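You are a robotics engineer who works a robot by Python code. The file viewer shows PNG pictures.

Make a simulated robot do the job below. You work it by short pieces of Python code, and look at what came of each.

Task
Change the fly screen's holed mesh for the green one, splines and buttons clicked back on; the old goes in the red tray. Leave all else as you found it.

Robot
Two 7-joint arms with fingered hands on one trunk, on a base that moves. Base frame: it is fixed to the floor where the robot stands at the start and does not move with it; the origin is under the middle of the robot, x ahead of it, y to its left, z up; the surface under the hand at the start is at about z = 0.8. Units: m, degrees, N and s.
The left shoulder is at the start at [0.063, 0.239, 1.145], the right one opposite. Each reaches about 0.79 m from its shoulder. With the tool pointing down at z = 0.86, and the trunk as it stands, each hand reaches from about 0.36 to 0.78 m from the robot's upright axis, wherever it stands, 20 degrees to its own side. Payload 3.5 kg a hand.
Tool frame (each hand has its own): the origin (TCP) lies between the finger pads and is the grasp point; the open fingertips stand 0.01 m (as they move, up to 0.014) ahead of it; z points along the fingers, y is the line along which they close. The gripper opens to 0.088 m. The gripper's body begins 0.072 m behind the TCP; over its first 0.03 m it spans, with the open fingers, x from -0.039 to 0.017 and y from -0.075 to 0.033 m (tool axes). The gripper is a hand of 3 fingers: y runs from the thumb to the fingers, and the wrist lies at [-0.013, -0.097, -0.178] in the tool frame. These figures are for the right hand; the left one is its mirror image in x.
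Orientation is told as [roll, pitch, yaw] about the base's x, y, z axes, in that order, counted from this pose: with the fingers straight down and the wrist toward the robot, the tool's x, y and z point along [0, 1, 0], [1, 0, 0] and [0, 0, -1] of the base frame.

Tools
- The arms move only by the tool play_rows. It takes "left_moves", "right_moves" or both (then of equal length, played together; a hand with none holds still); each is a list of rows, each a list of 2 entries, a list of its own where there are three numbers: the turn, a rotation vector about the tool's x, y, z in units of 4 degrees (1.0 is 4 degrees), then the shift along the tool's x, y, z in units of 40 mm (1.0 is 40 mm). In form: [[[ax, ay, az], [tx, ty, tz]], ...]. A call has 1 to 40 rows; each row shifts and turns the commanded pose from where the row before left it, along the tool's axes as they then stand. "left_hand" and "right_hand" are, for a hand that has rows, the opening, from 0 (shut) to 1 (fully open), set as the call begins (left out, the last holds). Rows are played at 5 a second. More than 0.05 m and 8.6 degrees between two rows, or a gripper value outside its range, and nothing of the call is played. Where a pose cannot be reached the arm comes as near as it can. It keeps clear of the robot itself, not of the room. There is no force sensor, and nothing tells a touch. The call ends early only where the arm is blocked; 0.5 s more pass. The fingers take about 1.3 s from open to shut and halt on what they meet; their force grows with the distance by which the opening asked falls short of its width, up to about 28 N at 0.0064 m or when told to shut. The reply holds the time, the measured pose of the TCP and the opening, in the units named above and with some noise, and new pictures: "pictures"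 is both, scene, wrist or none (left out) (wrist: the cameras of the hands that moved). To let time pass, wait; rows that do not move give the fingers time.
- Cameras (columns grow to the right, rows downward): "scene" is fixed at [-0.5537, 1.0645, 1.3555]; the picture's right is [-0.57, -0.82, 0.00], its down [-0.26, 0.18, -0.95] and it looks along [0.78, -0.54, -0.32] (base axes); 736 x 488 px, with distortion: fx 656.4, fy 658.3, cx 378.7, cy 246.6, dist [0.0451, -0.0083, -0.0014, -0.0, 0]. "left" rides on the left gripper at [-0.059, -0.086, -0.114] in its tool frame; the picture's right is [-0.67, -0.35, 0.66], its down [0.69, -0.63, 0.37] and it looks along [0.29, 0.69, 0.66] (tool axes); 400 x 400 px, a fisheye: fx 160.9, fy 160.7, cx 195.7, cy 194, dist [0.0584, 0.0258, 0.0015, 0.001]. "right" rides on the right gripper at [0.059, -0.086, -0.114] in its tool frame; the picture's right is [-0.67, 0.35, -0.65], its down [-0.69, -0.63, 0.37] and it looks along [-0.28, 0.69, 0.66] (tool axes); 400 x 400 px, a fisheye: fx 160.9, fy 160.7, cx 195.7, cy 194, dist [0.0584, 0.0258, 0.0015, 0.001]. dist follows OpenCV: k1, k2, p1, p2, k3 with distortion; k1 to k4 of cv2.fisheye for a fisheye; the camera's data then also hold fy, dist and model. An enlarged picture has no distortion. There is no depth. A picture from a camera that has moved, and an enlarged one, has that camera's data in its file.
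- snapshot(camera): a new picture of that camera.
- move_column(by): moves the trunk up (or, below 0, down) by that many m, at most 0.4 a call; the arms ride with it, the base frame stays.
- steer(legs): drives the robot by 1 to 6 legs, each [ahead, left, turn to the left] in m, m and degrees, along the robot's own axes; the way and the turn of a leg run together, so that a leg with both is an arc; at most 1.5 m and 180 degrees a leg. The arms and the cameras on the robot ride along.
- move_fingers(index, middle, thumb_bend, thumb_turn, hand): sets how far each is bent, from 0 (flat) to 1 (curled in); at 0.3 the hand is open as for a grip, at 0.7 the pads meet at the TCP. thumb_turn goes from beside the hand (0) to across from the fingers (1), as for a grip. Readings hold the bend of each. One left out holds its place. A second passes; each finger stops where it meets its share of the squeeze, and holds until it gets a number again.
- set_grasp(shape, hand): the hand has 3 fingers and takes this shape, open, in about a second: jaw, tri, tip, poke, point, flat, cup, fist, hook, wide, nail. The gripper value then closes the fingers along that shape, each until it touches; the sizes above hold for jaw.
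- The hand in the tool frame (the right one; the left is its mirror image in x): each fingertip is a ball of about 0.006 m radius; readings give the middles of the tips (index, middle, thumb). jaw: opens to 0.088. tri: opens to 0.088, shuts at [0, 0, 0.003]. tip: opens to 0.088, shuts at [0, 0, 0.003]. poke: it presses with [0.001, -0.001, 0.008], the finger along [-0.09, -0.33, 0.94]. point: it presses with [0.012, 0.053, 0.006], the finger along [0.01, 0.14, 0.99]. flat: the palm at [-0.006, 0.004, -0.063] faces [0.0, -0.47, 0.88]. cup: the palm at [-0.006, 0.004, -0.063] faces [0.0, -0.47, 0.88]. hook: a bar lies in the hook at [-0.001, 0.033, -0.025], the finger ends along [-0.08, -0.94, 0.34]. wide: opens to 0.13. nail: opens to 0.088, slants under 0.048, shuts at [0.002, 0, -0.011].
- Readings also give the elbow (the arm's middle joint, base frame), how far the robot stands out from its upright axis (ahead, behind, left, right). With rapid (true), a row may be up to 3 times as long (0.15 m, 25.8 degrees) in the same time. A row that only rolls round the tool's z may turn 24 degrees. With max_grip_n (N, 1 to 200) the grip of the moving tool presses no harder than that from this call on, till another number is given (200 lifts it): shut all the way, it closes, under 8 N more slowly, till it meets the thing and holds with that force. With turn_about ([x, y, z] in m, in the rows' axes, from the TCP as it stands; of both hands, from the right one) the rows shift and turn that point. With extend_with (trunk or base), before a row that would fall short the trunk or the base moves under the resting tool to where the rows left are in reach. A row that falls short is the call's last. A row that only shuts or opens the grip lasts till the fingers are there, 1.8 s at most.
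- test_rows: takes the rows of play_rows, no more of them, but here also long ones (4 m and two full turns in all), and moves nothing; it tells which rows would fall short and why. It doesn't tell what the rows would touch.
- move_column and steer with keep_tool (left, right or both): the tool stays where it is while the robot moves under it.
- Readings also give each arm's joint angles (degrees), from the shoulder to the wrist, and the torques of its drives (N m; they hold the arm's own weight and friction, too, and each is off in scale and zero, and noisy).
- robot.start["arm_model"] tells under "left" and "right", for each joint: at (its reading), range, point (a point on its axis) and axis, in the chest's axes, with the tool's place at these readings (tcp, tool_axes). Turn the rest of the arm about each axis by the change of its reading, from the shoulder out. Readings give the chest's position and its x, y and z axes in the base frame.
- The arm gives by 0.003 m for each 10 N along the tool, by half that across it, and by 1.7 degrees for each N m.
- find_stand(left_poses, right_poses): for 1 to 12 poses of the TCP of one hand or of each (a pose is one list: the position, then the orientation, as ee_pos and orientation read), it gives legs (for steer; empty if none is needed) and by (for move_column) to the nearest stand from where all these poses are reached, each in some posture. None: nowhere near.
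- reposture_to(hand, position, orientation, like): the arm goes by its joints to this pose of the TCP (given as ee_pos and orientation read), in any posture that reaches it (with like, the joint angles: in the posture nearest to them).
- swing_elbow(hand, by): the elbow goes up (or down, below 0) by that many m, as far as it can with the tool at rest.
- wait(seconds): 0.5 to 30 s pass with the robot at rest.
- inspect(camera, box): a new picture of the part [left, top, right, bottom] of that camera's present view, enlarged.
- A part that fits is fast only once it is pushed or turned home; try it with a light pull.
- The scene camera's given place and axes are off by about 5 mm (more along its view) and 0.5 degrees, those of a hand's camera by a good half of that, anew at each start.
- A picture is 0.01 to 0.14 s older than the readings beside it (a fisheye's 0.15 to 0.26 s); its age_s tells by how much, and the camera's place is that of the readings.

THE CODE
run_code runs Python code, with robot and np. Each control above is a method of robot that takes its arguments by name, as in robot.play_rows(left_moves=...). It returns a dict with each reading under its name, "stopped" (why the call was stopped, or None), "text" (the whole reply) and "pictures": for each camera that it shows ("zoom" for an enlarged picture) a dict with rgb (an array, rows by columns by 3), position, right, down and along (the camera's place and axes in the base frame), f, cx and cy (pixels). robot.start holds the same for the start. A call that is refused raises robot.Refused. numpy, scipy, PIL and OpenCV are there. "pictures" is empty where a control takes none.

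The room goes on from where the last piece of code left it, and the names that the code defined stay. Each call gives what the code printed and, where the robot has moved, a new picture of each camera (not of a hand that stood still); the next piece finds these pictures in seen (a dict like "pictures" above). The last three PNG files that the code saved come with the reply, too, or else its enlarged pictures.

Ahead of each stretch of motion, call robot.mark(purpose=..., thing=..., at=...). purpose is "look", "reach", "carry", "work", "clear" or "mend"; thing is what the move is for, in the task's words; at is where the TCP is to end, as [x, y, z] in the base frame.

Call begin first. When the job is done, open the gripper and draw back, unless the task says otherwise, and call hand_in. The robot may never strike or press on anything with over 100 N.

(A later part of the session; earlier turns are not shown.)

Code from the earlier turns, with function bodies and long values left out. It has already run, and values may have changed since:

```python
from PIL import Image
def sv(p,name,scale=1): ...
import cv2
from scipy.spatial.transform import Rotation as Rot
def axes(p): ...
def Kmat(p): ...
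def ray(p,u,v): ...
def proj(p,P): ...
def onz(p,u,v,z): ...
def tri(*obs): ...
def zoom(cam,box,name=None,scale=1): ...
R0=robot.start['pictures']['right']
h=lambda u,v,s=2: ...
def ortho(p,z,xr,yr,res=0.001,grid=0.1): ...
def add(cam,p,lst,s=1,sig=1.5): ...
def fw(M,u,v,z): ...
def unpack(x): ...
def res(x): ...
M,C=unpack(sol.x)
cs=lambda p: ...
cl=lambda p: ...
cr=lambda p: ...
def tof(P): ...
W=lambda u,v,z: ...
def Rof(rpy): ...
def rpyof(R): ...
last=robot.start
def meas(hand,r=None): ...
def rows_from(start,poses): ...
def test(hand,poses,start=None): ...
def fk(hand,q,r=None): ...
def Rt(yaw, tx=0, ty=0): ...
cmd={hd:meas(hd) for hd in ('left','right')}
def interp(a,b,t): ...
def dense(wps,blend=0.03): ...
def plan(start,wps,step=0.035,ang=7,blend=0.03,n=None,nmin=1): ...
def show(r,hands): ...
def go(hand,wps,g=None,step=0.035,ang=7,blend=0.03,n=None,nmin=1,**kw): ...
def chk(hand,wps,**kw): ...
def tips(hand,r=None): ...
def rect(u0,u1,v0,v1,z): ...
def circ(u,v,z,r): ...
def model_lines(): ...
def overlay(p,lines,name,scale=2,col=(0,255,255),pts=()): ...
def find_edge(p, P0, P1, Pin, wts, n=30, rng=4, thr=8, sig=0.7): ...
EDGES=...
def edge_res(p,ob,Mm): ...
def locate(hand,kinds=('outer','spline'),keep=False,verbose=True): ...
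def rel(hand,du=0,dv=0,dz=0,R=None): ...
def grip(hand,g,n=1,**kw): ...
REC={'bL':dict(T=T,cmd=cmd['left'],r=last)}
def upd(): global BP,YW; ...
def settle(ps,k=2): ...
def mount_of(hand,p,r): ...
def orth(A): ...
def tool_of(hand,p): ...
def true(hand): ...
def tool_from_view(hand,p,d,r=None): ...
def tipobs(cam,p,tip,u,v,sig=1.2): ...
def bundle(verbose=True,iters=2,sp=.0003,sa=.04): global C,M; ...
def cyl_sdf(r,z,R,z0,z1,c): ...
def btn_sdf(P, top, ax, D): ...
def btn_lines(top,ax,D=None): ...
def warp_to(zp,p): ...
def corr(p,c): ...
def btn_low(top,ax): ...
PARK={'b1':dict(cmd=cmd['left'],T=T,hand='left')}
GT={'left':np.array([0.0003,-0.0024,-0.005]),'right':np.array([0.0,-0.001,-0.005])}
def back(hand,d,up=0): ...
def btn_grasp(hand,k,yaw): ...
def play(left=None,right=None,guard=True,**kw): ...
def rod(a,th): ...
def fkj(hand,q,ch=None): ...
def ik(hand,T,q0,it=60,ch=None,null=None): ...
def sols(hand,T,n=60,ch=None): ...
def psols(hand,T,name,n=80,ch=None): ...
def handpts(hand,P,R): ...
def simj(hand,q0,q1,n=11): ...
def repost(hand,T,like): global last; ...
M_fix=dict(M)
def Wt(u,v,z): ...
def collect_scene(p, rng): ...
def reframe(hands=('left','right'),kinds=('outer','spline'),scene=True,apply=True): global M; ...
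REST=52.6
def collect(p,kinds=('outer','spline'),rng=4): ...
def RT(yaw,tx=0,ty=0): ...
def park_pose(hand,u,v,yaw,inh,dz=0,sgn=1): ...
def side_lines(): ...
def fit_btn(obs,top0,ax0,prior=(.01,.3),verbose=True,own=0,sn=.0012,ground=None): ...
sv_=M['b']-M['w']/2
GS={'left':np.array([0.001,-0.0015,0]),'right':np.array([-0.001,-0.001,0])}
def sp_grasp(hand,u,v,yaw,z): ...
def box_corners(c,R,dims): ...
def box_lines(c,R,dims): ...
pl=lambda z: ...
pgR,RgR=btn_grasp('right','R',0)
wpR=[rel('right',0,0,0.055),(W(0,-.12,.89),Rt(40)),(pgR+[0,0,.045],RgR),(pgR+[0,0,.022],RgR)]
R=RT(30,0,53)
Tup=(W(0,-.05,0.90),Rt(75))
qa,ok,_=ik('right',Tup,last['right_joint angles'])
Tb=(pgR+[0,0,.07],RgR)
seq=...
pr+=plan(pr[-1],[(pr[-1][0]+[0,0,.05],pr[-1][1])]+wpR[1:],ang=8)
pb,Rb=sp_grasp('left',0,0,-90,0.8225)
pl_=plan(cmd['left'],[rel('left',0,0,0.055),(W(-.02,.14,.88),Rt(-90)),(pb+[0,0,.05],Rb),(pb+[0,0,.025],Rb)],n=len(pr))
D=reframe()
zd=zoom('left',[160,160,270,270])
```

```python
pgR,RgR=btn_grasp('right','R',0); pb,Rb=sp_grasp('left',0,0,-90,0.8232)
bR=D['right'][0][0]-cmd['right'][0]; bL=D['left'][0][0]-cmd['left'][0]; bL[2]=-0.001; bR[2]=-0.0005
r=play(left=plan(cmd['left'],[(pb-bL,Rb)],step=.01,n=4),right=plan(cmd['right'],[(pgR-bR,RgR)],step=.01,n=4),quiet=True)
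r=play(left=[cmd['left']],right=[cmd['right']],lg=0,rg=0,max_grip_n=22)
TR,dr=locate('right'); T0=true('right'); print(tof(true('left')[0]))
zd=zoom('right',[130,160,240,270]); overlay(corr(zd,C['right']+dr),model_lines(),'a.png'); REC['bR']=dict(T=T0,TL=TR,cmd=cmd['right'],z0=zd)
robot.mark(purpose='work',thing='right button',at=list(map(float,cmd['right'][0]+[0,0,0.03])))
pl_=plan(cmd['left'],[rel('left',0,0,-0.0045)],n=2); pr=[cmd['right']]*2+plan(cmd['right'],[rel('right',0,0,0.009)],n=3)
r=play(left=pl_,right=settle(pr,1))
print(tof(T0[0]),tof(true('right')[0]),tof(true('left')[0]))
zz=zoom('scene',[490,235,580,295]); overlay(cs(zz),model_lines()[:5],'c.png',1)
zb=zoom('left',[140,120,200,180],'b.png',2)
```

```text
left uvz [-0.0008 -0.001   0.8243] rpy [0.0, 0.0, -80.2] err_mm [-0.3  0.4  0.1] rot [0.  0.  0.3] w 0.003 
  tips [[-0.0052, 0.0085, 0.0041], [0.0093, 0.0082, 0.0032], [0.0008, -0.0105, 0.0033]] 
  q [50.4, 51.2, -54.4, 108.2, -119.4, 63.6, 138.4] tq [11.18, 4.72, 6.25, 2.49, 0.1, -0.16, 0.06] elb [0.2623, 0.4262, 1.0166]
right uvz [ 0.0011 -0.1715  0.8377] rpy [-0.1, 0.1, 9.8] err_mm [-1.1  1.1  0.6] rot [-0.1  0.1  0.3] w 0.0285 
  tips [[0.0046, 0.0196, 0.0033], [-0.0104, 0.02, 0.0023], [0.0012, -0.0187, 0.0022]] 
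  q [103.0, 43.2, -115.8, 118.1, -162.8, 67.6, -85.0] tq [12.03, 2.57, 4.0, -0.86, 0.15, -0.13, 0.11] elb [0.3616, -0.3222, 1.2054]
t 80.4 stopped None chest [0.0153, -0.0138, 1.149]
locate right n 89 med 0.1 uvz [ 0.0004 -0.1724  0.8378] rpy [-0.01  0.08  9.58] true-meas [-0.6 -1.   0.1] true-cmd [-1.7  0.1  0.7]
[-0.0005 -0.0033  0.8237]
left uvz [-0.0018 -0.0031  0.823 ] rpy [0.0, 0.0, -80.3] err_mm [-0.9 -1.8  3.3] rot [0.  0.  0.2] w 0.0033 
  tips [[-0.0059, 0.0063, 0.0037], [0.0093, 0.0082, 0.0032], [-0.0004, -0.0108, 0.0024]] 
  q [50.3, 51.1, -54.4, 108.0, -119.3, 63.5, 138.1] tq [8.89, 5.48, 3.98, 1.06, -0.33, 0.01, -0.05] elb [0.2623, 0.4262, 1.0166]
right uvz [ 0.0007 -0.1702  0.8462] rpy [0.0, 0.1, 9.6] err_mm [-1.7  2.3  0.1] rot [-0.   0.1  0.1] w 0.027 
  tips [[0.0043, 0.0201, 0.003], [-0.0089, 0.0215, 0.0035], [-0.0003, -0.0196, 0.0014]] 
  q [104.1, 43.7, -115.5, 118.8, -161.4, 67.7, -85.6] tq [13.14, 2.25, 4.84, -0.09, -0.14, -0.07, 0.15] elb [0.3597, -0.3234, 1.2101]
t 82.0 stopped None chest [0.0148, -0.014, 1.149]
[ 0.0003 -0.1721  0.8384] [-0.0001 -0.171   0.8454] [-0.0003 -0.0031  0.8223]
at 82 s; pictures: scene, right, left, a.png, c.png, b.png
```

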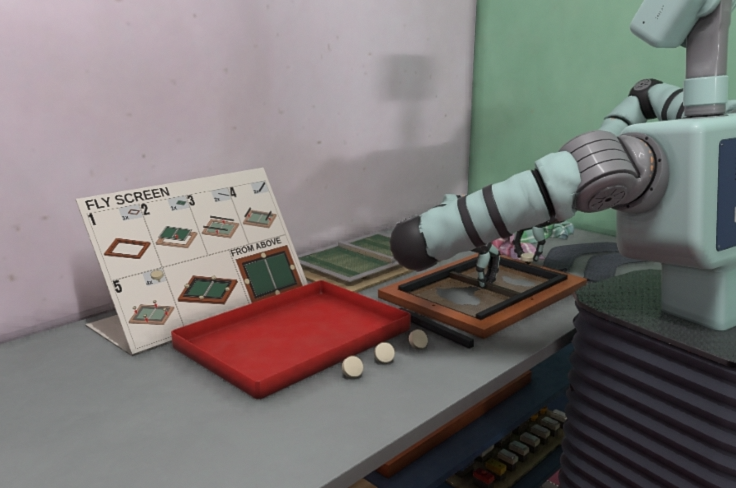

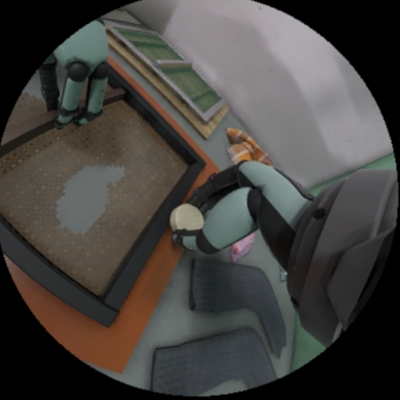

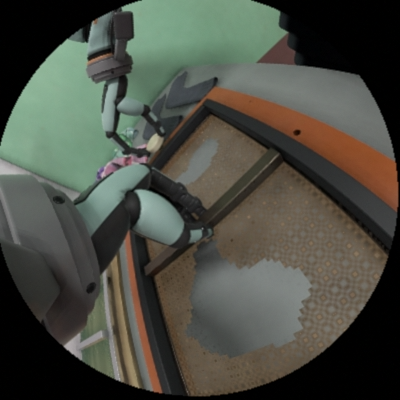

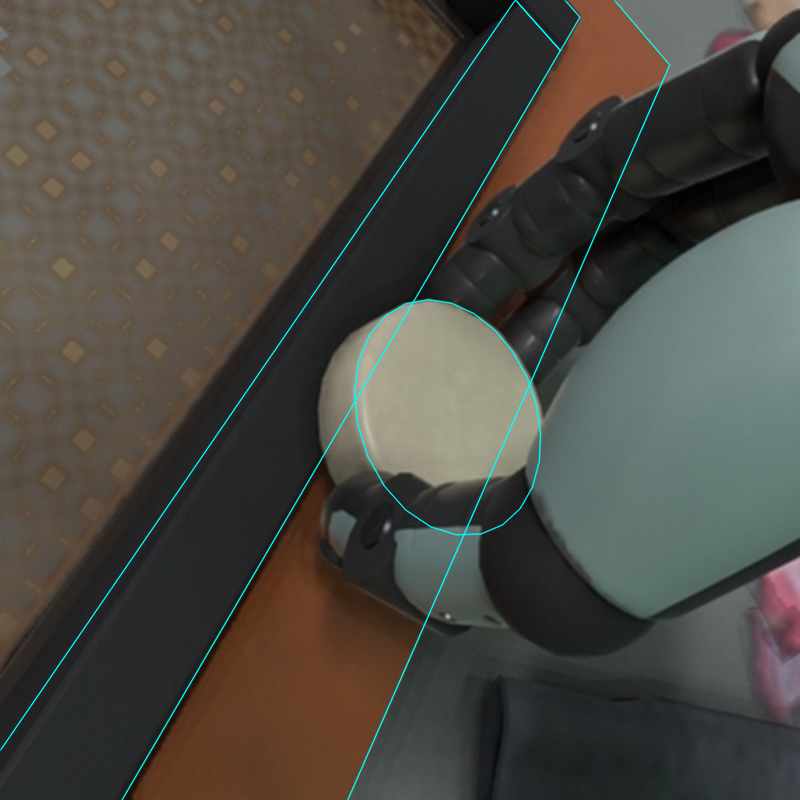

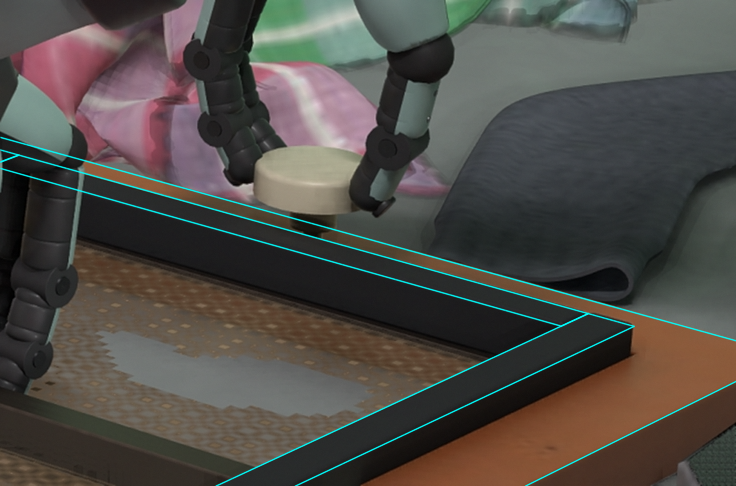

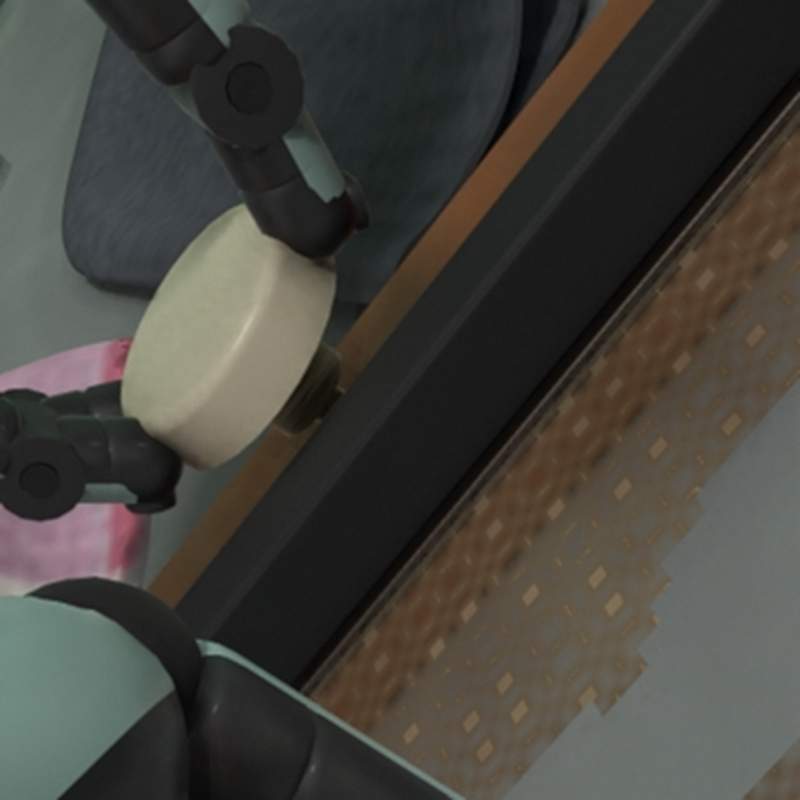

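```python
def orthoT(p,z,ur,vr,res=0.0006,grid=0.05):
    us=np.arange(ur[1],ur[0],-res); vs=np.arange(vr[1],vr[0],-res); U,V=np.meshgrid(us,vs,indexing='ij')
    c,s=np.cos(M_fix['yaw']),np.sin(M_fix['yaw']); P=np.stack([M_fix['x0']+c*U-s*V,M_fix['y0']+s*U+c*V,np.full(U.shape,z)],-1).reshape(-1,3)
    uv=proj(p,P).astype(np.float32).reshape(*U.shape,2); im=cv2.remap(p['rgb'],uv[...,0],uv[...,1],cv2.INTER_CUBIC)
    for x in np.arange(np.ceil(ur[0]/grid)*grid,ur[1],grid):
        r=int((ur[1]-x)/res); cv2.line(im,(0,r),(im.shape[1],r),(255,255,0),1); cv2.putText(im,'%.2f'%x,(2,r-2),0,.4,(255,255,255))
    for y in np.arange(np.ceil(vr[0]/grid)*grid,vr[1],grid):
        c=int((vr[1]-y)/res); cv2.line(im,(c,0),(c,im.shape[0]),(255,255,0),1); cv2.putText(im,'%.2f'%y,(c+2,12),0,.4,(255,255,255))
    return im
Image.fromarray(orthoT(cr(R0),0.805,(-.3,.1),(-.5,0))).save('a.png')
inh4=(np.array([-0.0012,-0.0003,-0.003]),np.array([0,0,1.]))
for yaw in (10,20,30):
  for u,v in ((-.195,-.205),(-.19,-.19)):
    p,R=park_pose('right',u,v,yaw,inh4)
    wp=[rel('right',0,0,0.04),(Wt(-.11,-.2,.885),RT(yaw*.8,0,28)),(p+[0,0,.045],R),(p+[0,0,.012],R)]
    print(yaw,u,v,chk('right',wp+[(p,R)],ang=8)[:200])
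```

```text
10 -0.195 -0.205 every row is in reach
10 -0.19 -0.19 every row is in reach
20 -0.195 -0.205 every row is in reach
20 -0.19 -0.19 every row is in reach
30 -0.195 -0.205 every row is in reach
30 -0.19 -0.19 every row is in reach
at 82 s; pictures: scene, a.png
```

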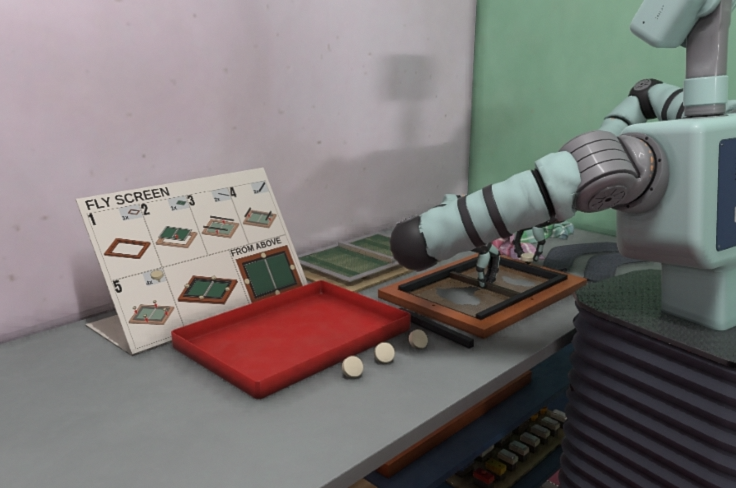

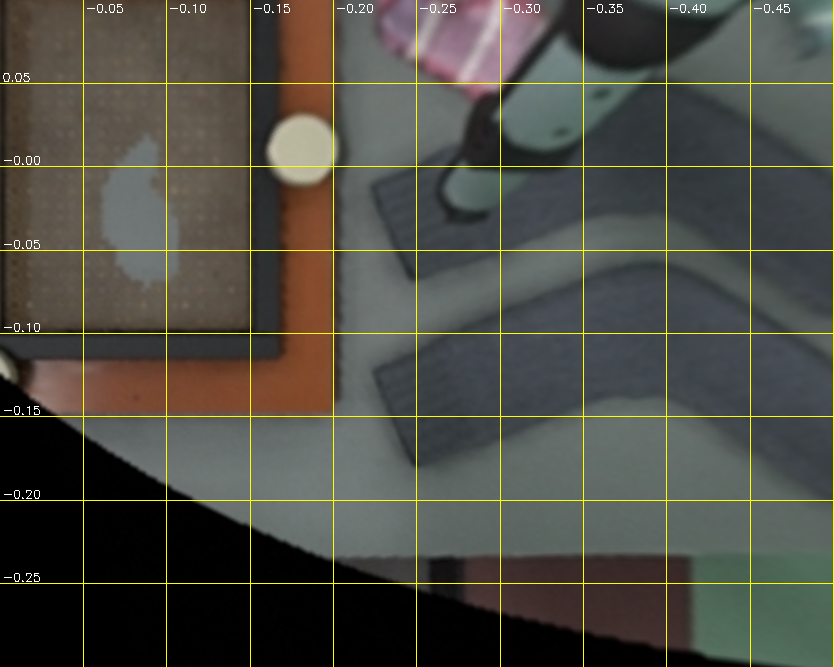

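```python
p,R=park_pose('right',-.188,-.21,10,inh4)
wp=[rel('right',0,0,0.04),(Wt(-.11,-.2,.885),RT(8,0,28)),(p+[0,0,.045],R),(p+[0,0,.012],R)]
robot.mark(purpose='carry',thing='right button',at=list(map(float,p)))
r=play(right=settle(plan(cmd['right'],wp,ang=8,blend=.022),2))
TR,dr=locate('right',kinds=('outer',)); T=true('right'); print(tof(T[0]),btn_low(T[0]+T[1]@inh4[0],T[1]@inh4[1]),btn_low(TR[0]+TR[1]@inh4[0],TR[1]@inh4[1]))
zd=zoom('right',[160,190,220,250]); overlay(cr(zd),btn_lines(T[0]+T[1]@inh4[0],T[1]@inh4[1]),'a.png')
sv(zd,'b.png',2)
uvl=proj(robot.snapshot(camera='left')['pictures']['left'],p)[0]; zb=zoom('left',[uvl[0]-25,uvl[1]-25,uvl[0]+25,uvl[1]+25]); overlay(cl(zb),btn_lines(TR[0]+TR[1]@inh4[0],TR[1]@inh4[1])+side_lines(),'c.png')
```

```text
right uvz [-0.1875 -0.2124  0.8352] rpy [52.7, 0.0, 20.2] err_mm [-1.   0.1  0.3] rot [0.1 0.  0. ] w 0.027 
  tips [[0.0065, 0.0201, 0.0024], [-0.0089, 0.0215, 0.0035], [-0.0003, -0.0196, 0.0014]] 
  q [26.4, 83.8, -67.0, 133.1, -165.4, 0.4, -82.2] tq [5.23, 7.25, 3.74, 2.61, 0.1, -0.33, 0.05] elb [0.1281, -0.5286, 1.0942]
t 84.7 stopped None chest [0.0155, -0.0149, 1.1499]
locate right n 49 med 0.07 uvz [-0.1888 -0.2133  0.8351] rpy [52.72 -0.09 20.21] true-meas [-1.2 -1.1 -0.1] true-cmd [-2.2 -1.   0.2]
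[-0.1889 -0.2132  0.8347] (np.float64(0.8152217416620987), np.float64(0.8154388573430683)) (np.float64(0.8156252911689809), np.float64(0.815888867360053))
at 85 s; pictures: scene, right, a.png, b.png, c.png
```

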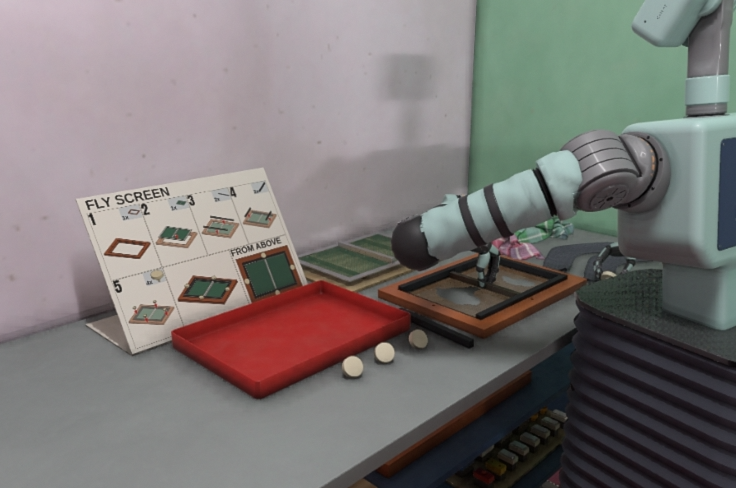

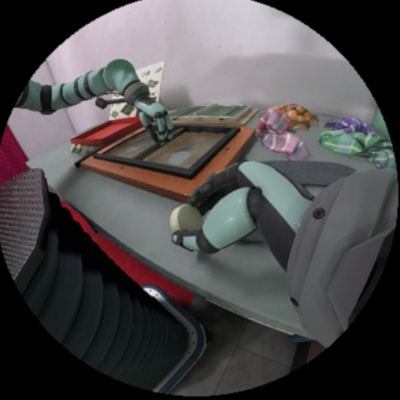

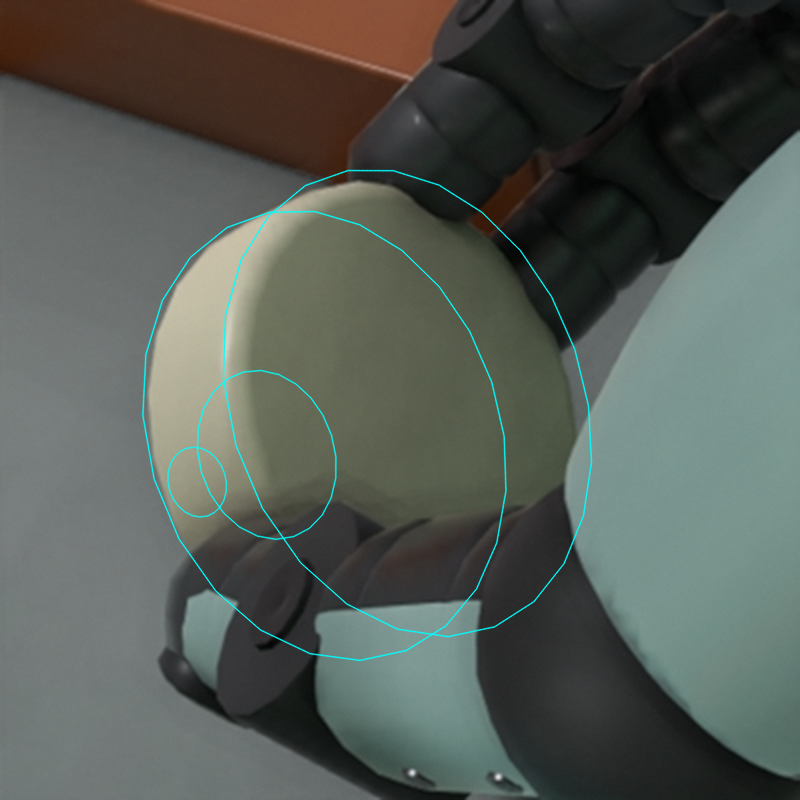

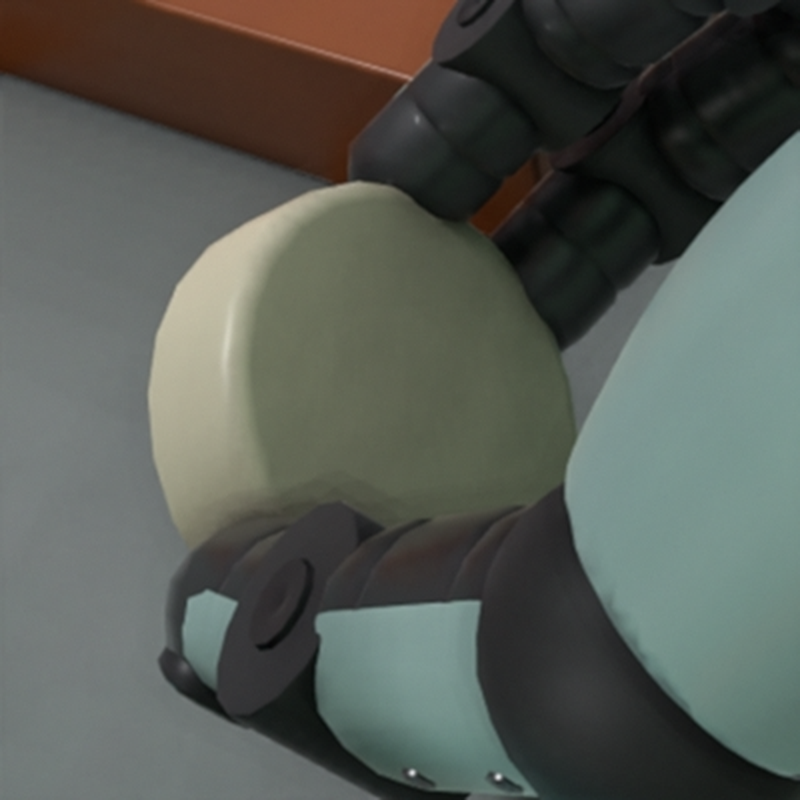

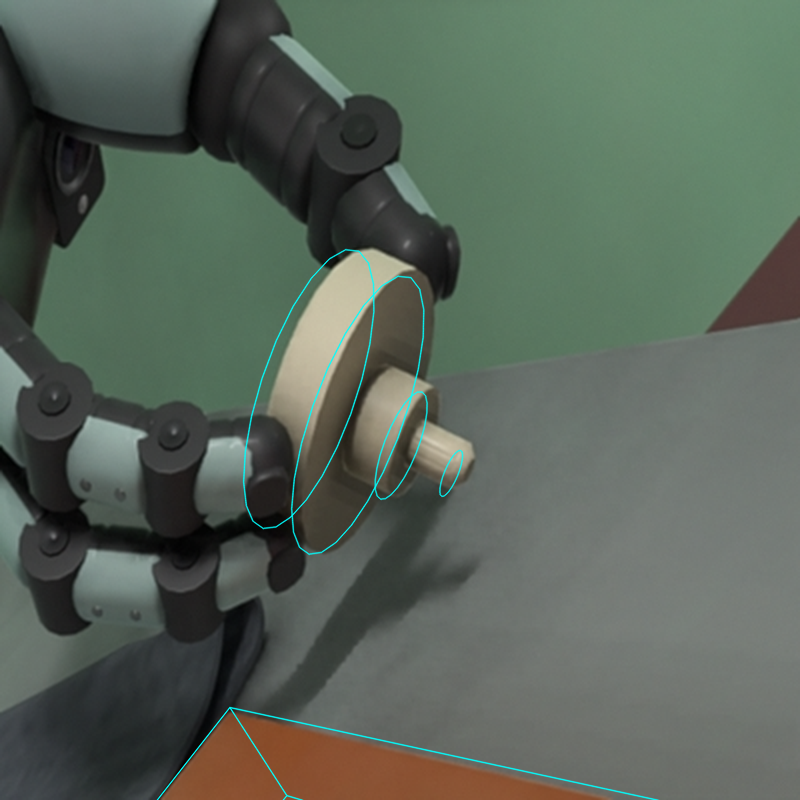

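```python
top,ax=fit_btn([(cr(zd),2,[(360,181),(325,186),(270,210),(215,243),(178,285),(157,335),(149,390),(152,440),(165,500),(185,540),(480,232),(565,370),(575,420)],[(290,222),(255,270),(238,330),(237,400),(250,460)]),
 (cl(zb),2,[(372,248),(345,258),(310,305),(285,365),(420,268),(435,300),(432,350),(320,555),(350,535),(468,440),(474,462),(463,482),(435,478),(445,432),(438,390),(400,498)])],T[0]+T[1]@inh4[0],T[1]@inh4[1])
inh4=(T[1].T@(top-T[0]),T[1].T@ax); tilt=np.degrees(np.arccos(-ax[2])); print(inh4,tilt,btn_low(TR[0]+TR[1]@inh4[0],TR[1]@inh4[1]))
dR=Rot.from_euler('Y',REST-tilt,degrees=True).as_matrix(); Rl=TR[1]@dR
gap=min(btn_low(TR[0]+Rl@inh4[0],Rl@inh4[1]))-M['z0']; print(gap)
r=play(right=plan(cmd['right'],[rel('right',0,0,-gap-0.0012,cmd['right'][1]@dR)],step=0.006))
PARK['b4']=dict(cmd=cmd['right'],hand='right',inh=inh4)
zb=zoom('left',[uvl[0]-25,uvl[1]-25,uvl[0]+25,uvl[1]+25],'c.png',2)
robot.mark(purpose='clear',thing='right button',at=list(map(float,cmd['right'][0]-0.04*cmd['right'][1][:,2])))
r=grip('right',0.58,n=2)
T=true('right'); PARK['b4']['T']=T; print(btn_low(T[0]+T[1]@inh4[0],T[1]@inh4[1]))
zd=zoom('right',[130,160,240,270]); PARK['b4']['z1']=zd; overlay(cr(zd),btn_lines(T[0]+T[1]@inh4[0],T[1]@inh4[1]),'a.png')
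```

```text
res [ 0.   0.1  0.2  0.   0.1  0.1  0.1  0.   0.1 -0.  -0.1 -0.1 -0.1  0.3  0.1 -0.1 -0.3  0.4  0.3 -0.1  0.4 -0.5 -0.1 -0.1 -0.2 -0.1 -0.3 -0.1  0.4
 -0.4 -0.3 -0.3 -0.3 -0.3] 
sd [0.0004 0.0005 0.0006 0.0099 0.0109] shifts [[0.0, -0.0, -0.0], [1.6, -0.7, -0.5]]
(array([-0.0021,  0.0001, -0.0017]), array([ 0.0259, -0.0206,  0.9995])) 54.106039771124685 (np.float64(0.8140437834737034), np.float64(0.8149496871985322))
0.010736899823146295
right uvz [-0.1876 -0.2125  0.8245] rpy [50.9, 0.3, 20.3] err_mm [-1.1 -0.   1.6] rot [-0.3  0.2  0.1] w 0.0278 
  tips [[0.0065, 0.0201, 0.0024], [-0.0089, 0.0215, 0.0035], [-0.0003, -0.0196, 0.0014]] 
  q [26.7, 82.6, -68.1, 132.2, -165.9, 2.2, -84.3] tq [5.47, 7.36, 4.12, 2.64, 0.08, -0.4, 0.09] elb [0.1305, -0.5282, 1.0897]
t 86.0 stopped None chest [0.0152, -0.0149, 1.1499]
right uvz [-0.1876 -0.2125  0.8246] rpy [50.9, 0.3, 20.3] err_mm [-1.1 -0.   1.7] rot [-0.3  0.2  0.1] w 0.0508 
  tips [[0.0047, 0.0307, 0.0029], [-0.0086, 0.0323, 0.0034], [0.0002, -0.0325, 0.0027]] 
  q [26.7, 82.6, -68.1, 132.2, -165.9, 2.2, -84.3] tq [4.72, 6.75, 3.8, 2.35, 0.05, -0.34, 0.12] elb [0.1305, -0.5282, 1.0897]
t 87.5 stopped None chest [0.0152, -0.0149, 1.1499]
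(np.float64(0.8022452388230743), np.float64(0.8023555108366348))
at 88 s; pictures: scene, right, c.png, a.png
```

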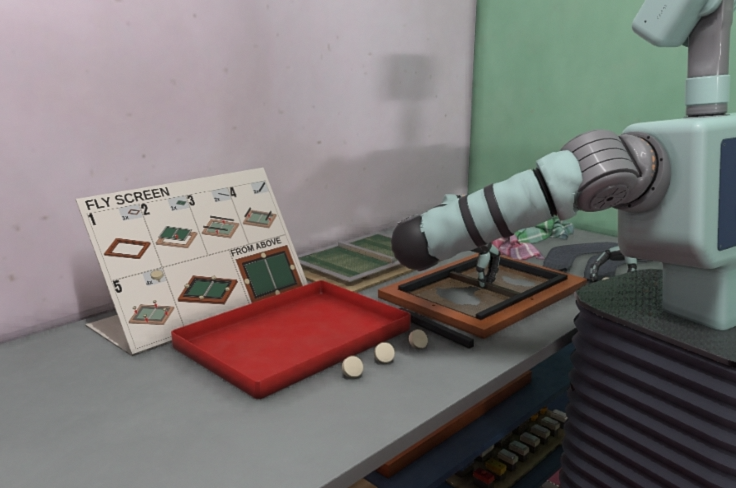

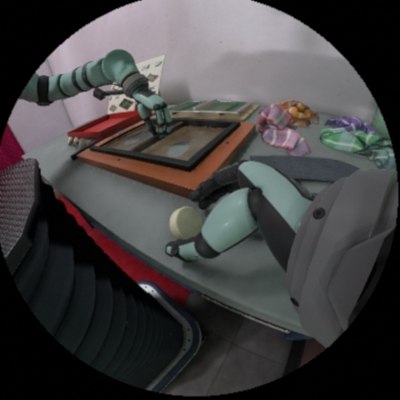

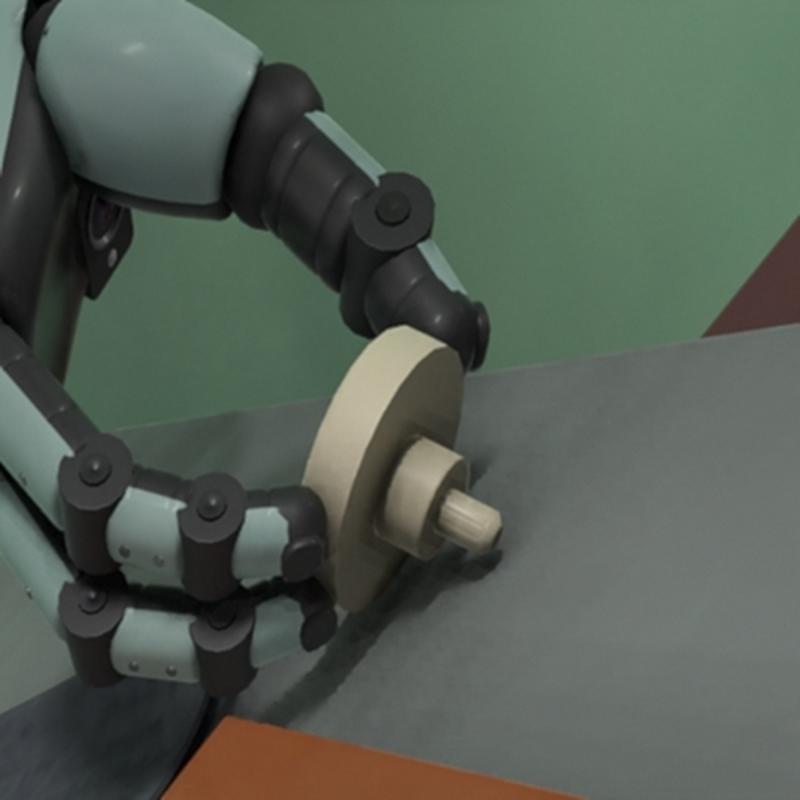

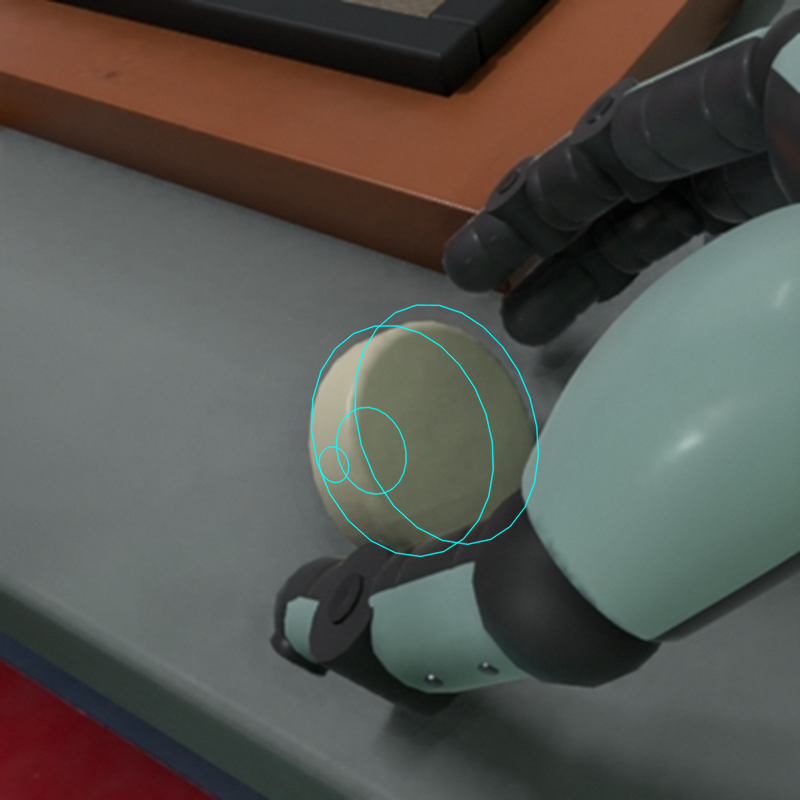

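```python
GS['right']=np.array([-0.0015,-0.0003,0]); GS['left']=np.array([0.0015,-0.001,0])
pg,Rg=sp_grasp('right',0,-sv_,90,M['z1']+0.0078)
wp=[back('right',0.025,0.035),(Wt(-.09,-.2,.89),Rt(45,0,22)),(pg+[0,0,.045],Rg),(pg+[0,0,.018],Rg)]
print(chk('right',wp+[(pg,Rg)],ang=8))
robot.mark(purpose='reach',thing='right short spline',at=list(map(float,pg)))
r=play(right=settle(plan(cmd['right'],wp,ang=8),2))
TR,dr=locate('right')
zd=zoom('right',[130,160,240,270]); overlay(corr(zd,C['right']+dr),model_lines()[:5],'a.png')
```

```text
every row is in reach
right uvz [-0.0022 -0.1536  0.8492] rpy [0.3, -0.1, 99.5] err_mm [-0.9  1.7  1.2] rot [0.  0.3 0. ] w 0.0508 
  tips [[0.0047, 0.0307, 0.0029], [-0.0086, 0.0323, 0.0034], [0.0002, -0.0325, 0.0027]] 
  q [116.8, 35.4, -139.1, 94.7, -151.9, -31.3, -107.4] tq [15.05, 3.71, 3.4, -2.39, 0.22, -0.01, 0.06] elb [0.3592, -0.2731, 1.2566]
t 91.0 stopped None chest [0.0155, -0.0138, 1.1499]
locate right n 133 med 0.1 uvz [-0.0041 -0.157   0.8482] rpy [ 0.46 -0.16 99.62] true-meas [-1.3 -3.7 -1. ] true-cmd [-2.3 -2.   0.2]
at 91 s; pictures: scene, right, a.png
```

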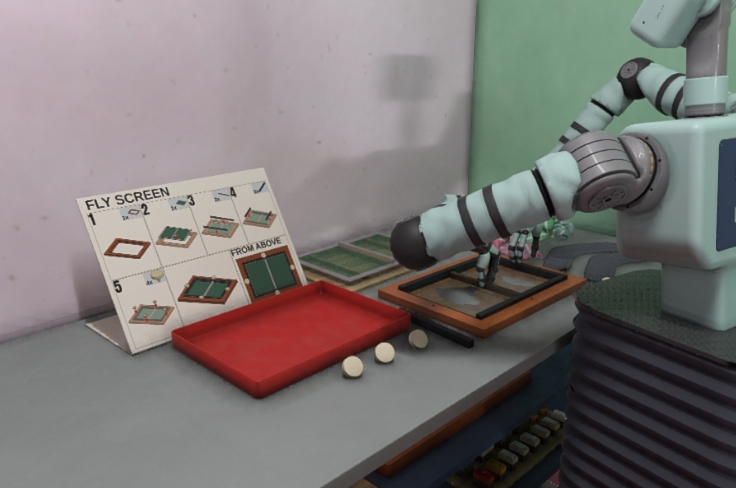

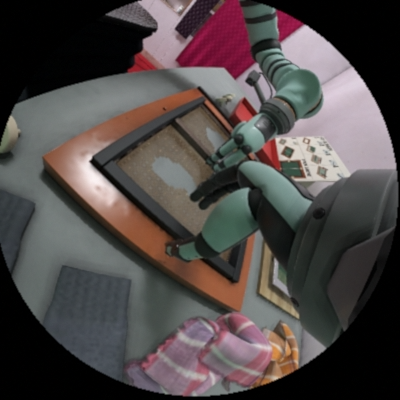

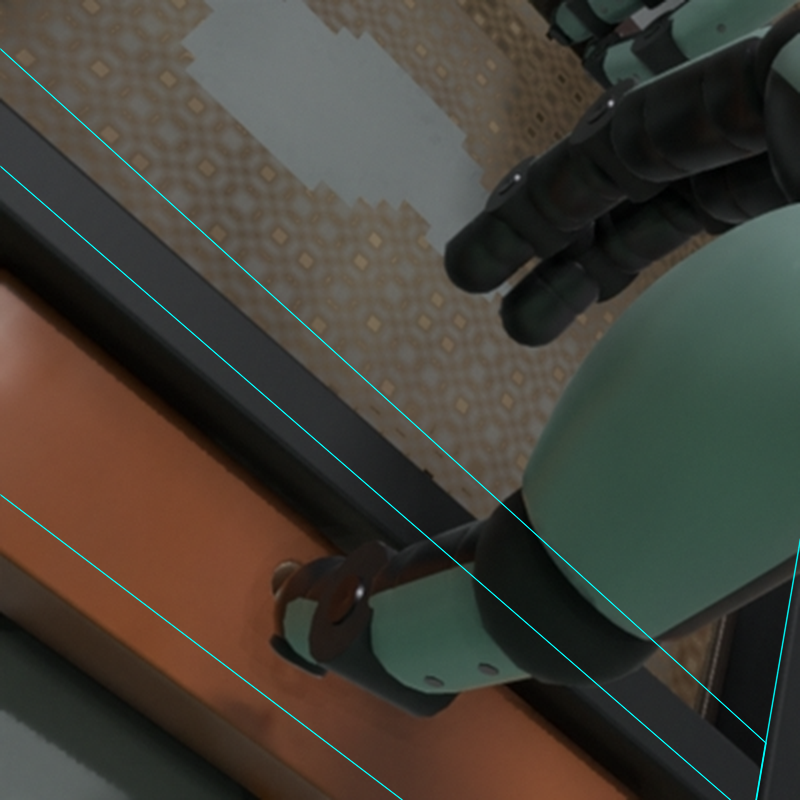

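```python
p=robot.snapshot(camera='right')['pictures']['right']; overlay(cr(p),model_lines()[:5]+side_lines(),'a.png',3)
zz=zoom('scene',[375,245,595,345]); overlay(cs(zz),model_lines()[:5]+side_lines(),'b.png',2)
p=robot.snapshot(camera='left')['pictures']['left']; overlay(cl(p),model_lines()[:5]+side_lines(),'c.png',3)
print(tof(true('right')[0]),tof(true('left')[0]),dr)
```

```text
[-0.0028 -0.1541  0.8484] [-0.0002 -0.0028  0.8233] [ 0.0009 -0.0012  0.0008 -0.0018  0.0012 -0.0023]
at 91 s; pictures: a.png, b.png, c.png
```

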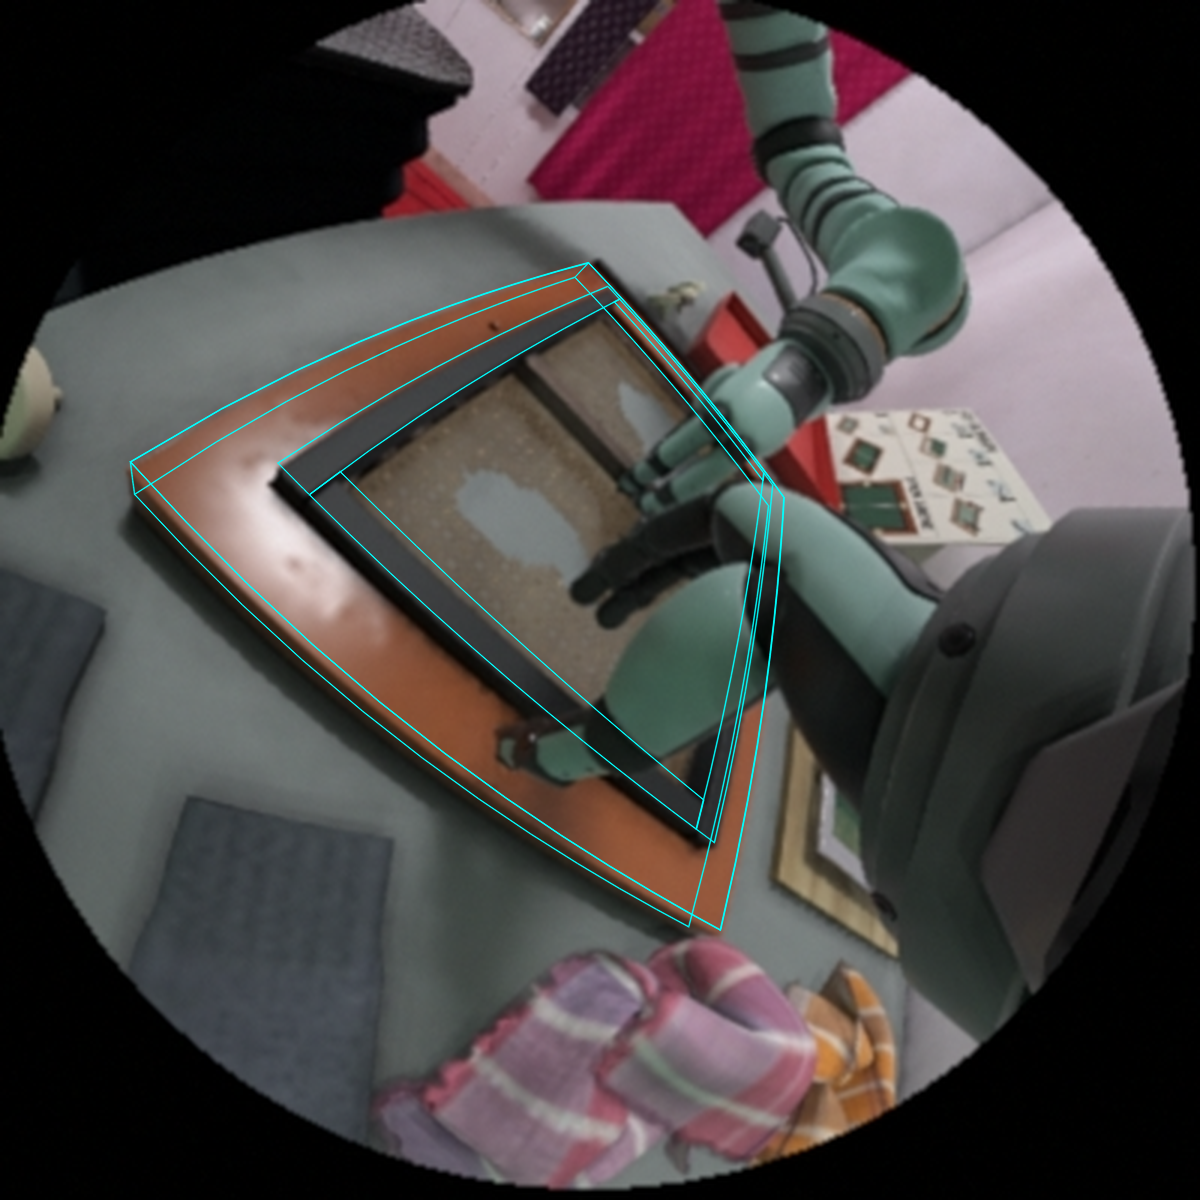

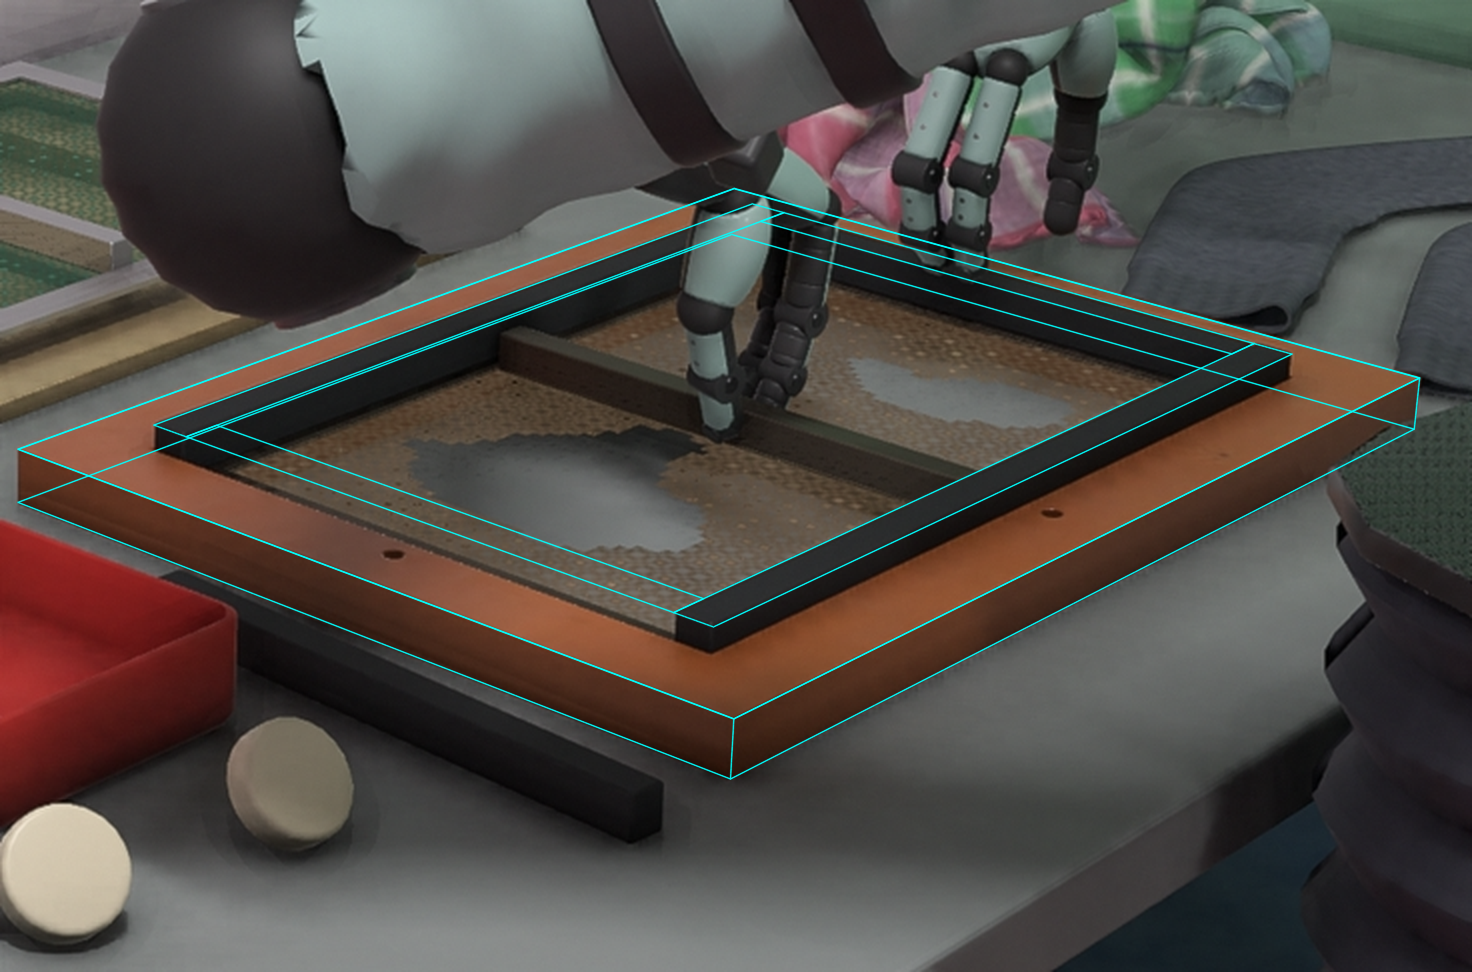

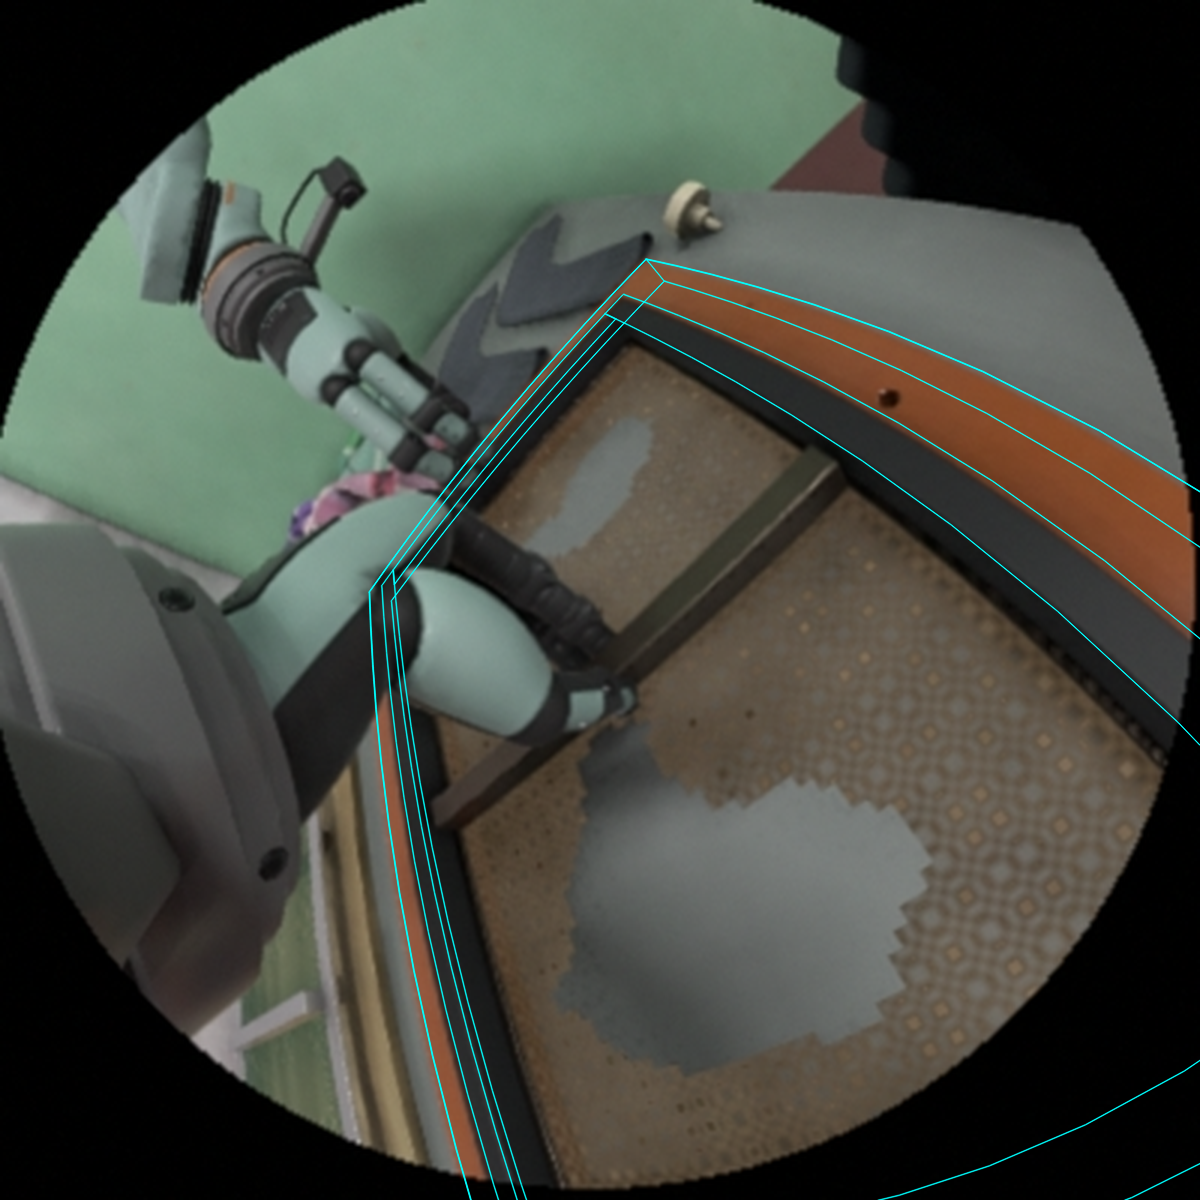

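```python
def collect(p,kinds=('outer','spline'),rng=4):
    ob=[]; cf=tof(p['position'])
    for k in kinds:
        for e0,e1,nin in EDGES[k]:
            f0=np.array(eval(e0,{},dict(M))); outn=-np.array(nin) if k=='outer' else np.array(nin)
            dist=(cf[:2]-f0[:2])@outn; hh=cf[2]-f0[2]
            if dist>0:
                if k=='outer':
                    if dist<0.9*hh: continue
                    e0=e0.replace('z1','z0'); e1=e1.replace('z1','z0')
                else: e0=e0.replace('z2','z1'); e1=e1.replace('z2','z1')
            f0,f1=np.array(eval(e0,{},dict(M))),np.array(eval(e1,{},dict(M)))
            if k!='outer' and abs(hh/(dist+1e-9))<0.35: continue
            Pin=W(*nin,0)-W(0,0,0)
            for t,uv,nr in find_edge(p,W(*f0),W(*f1),Pin,(1,-.5,-.5) if k=='outer' else (1,0,0),rng=rng,thr=5):
                ob.append((compile(e0,'','eval'),compile(e1,'','eval'),t,uv,nr))
    return ob
EDGES['spline_all']=list(EDGES['spline']); EDGES['spline']=[e for e in EDGES['spline_all'] if e[2]!=(0,1)]
TR,dr=locate('right'); overlay(corr(zd,C['right']+dr),model_lines()[:5],'a.png')
```

```text
locate right n 124 med 0.12 uvz [-0.0041 -0.1506  0.8482] rpy [ 0.47  0.   99.68] true-meas [-2.4  2.7 -1. ] true-cmd [-3.4  4.4  0.2]
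at 91 s; pictures: a.png
```

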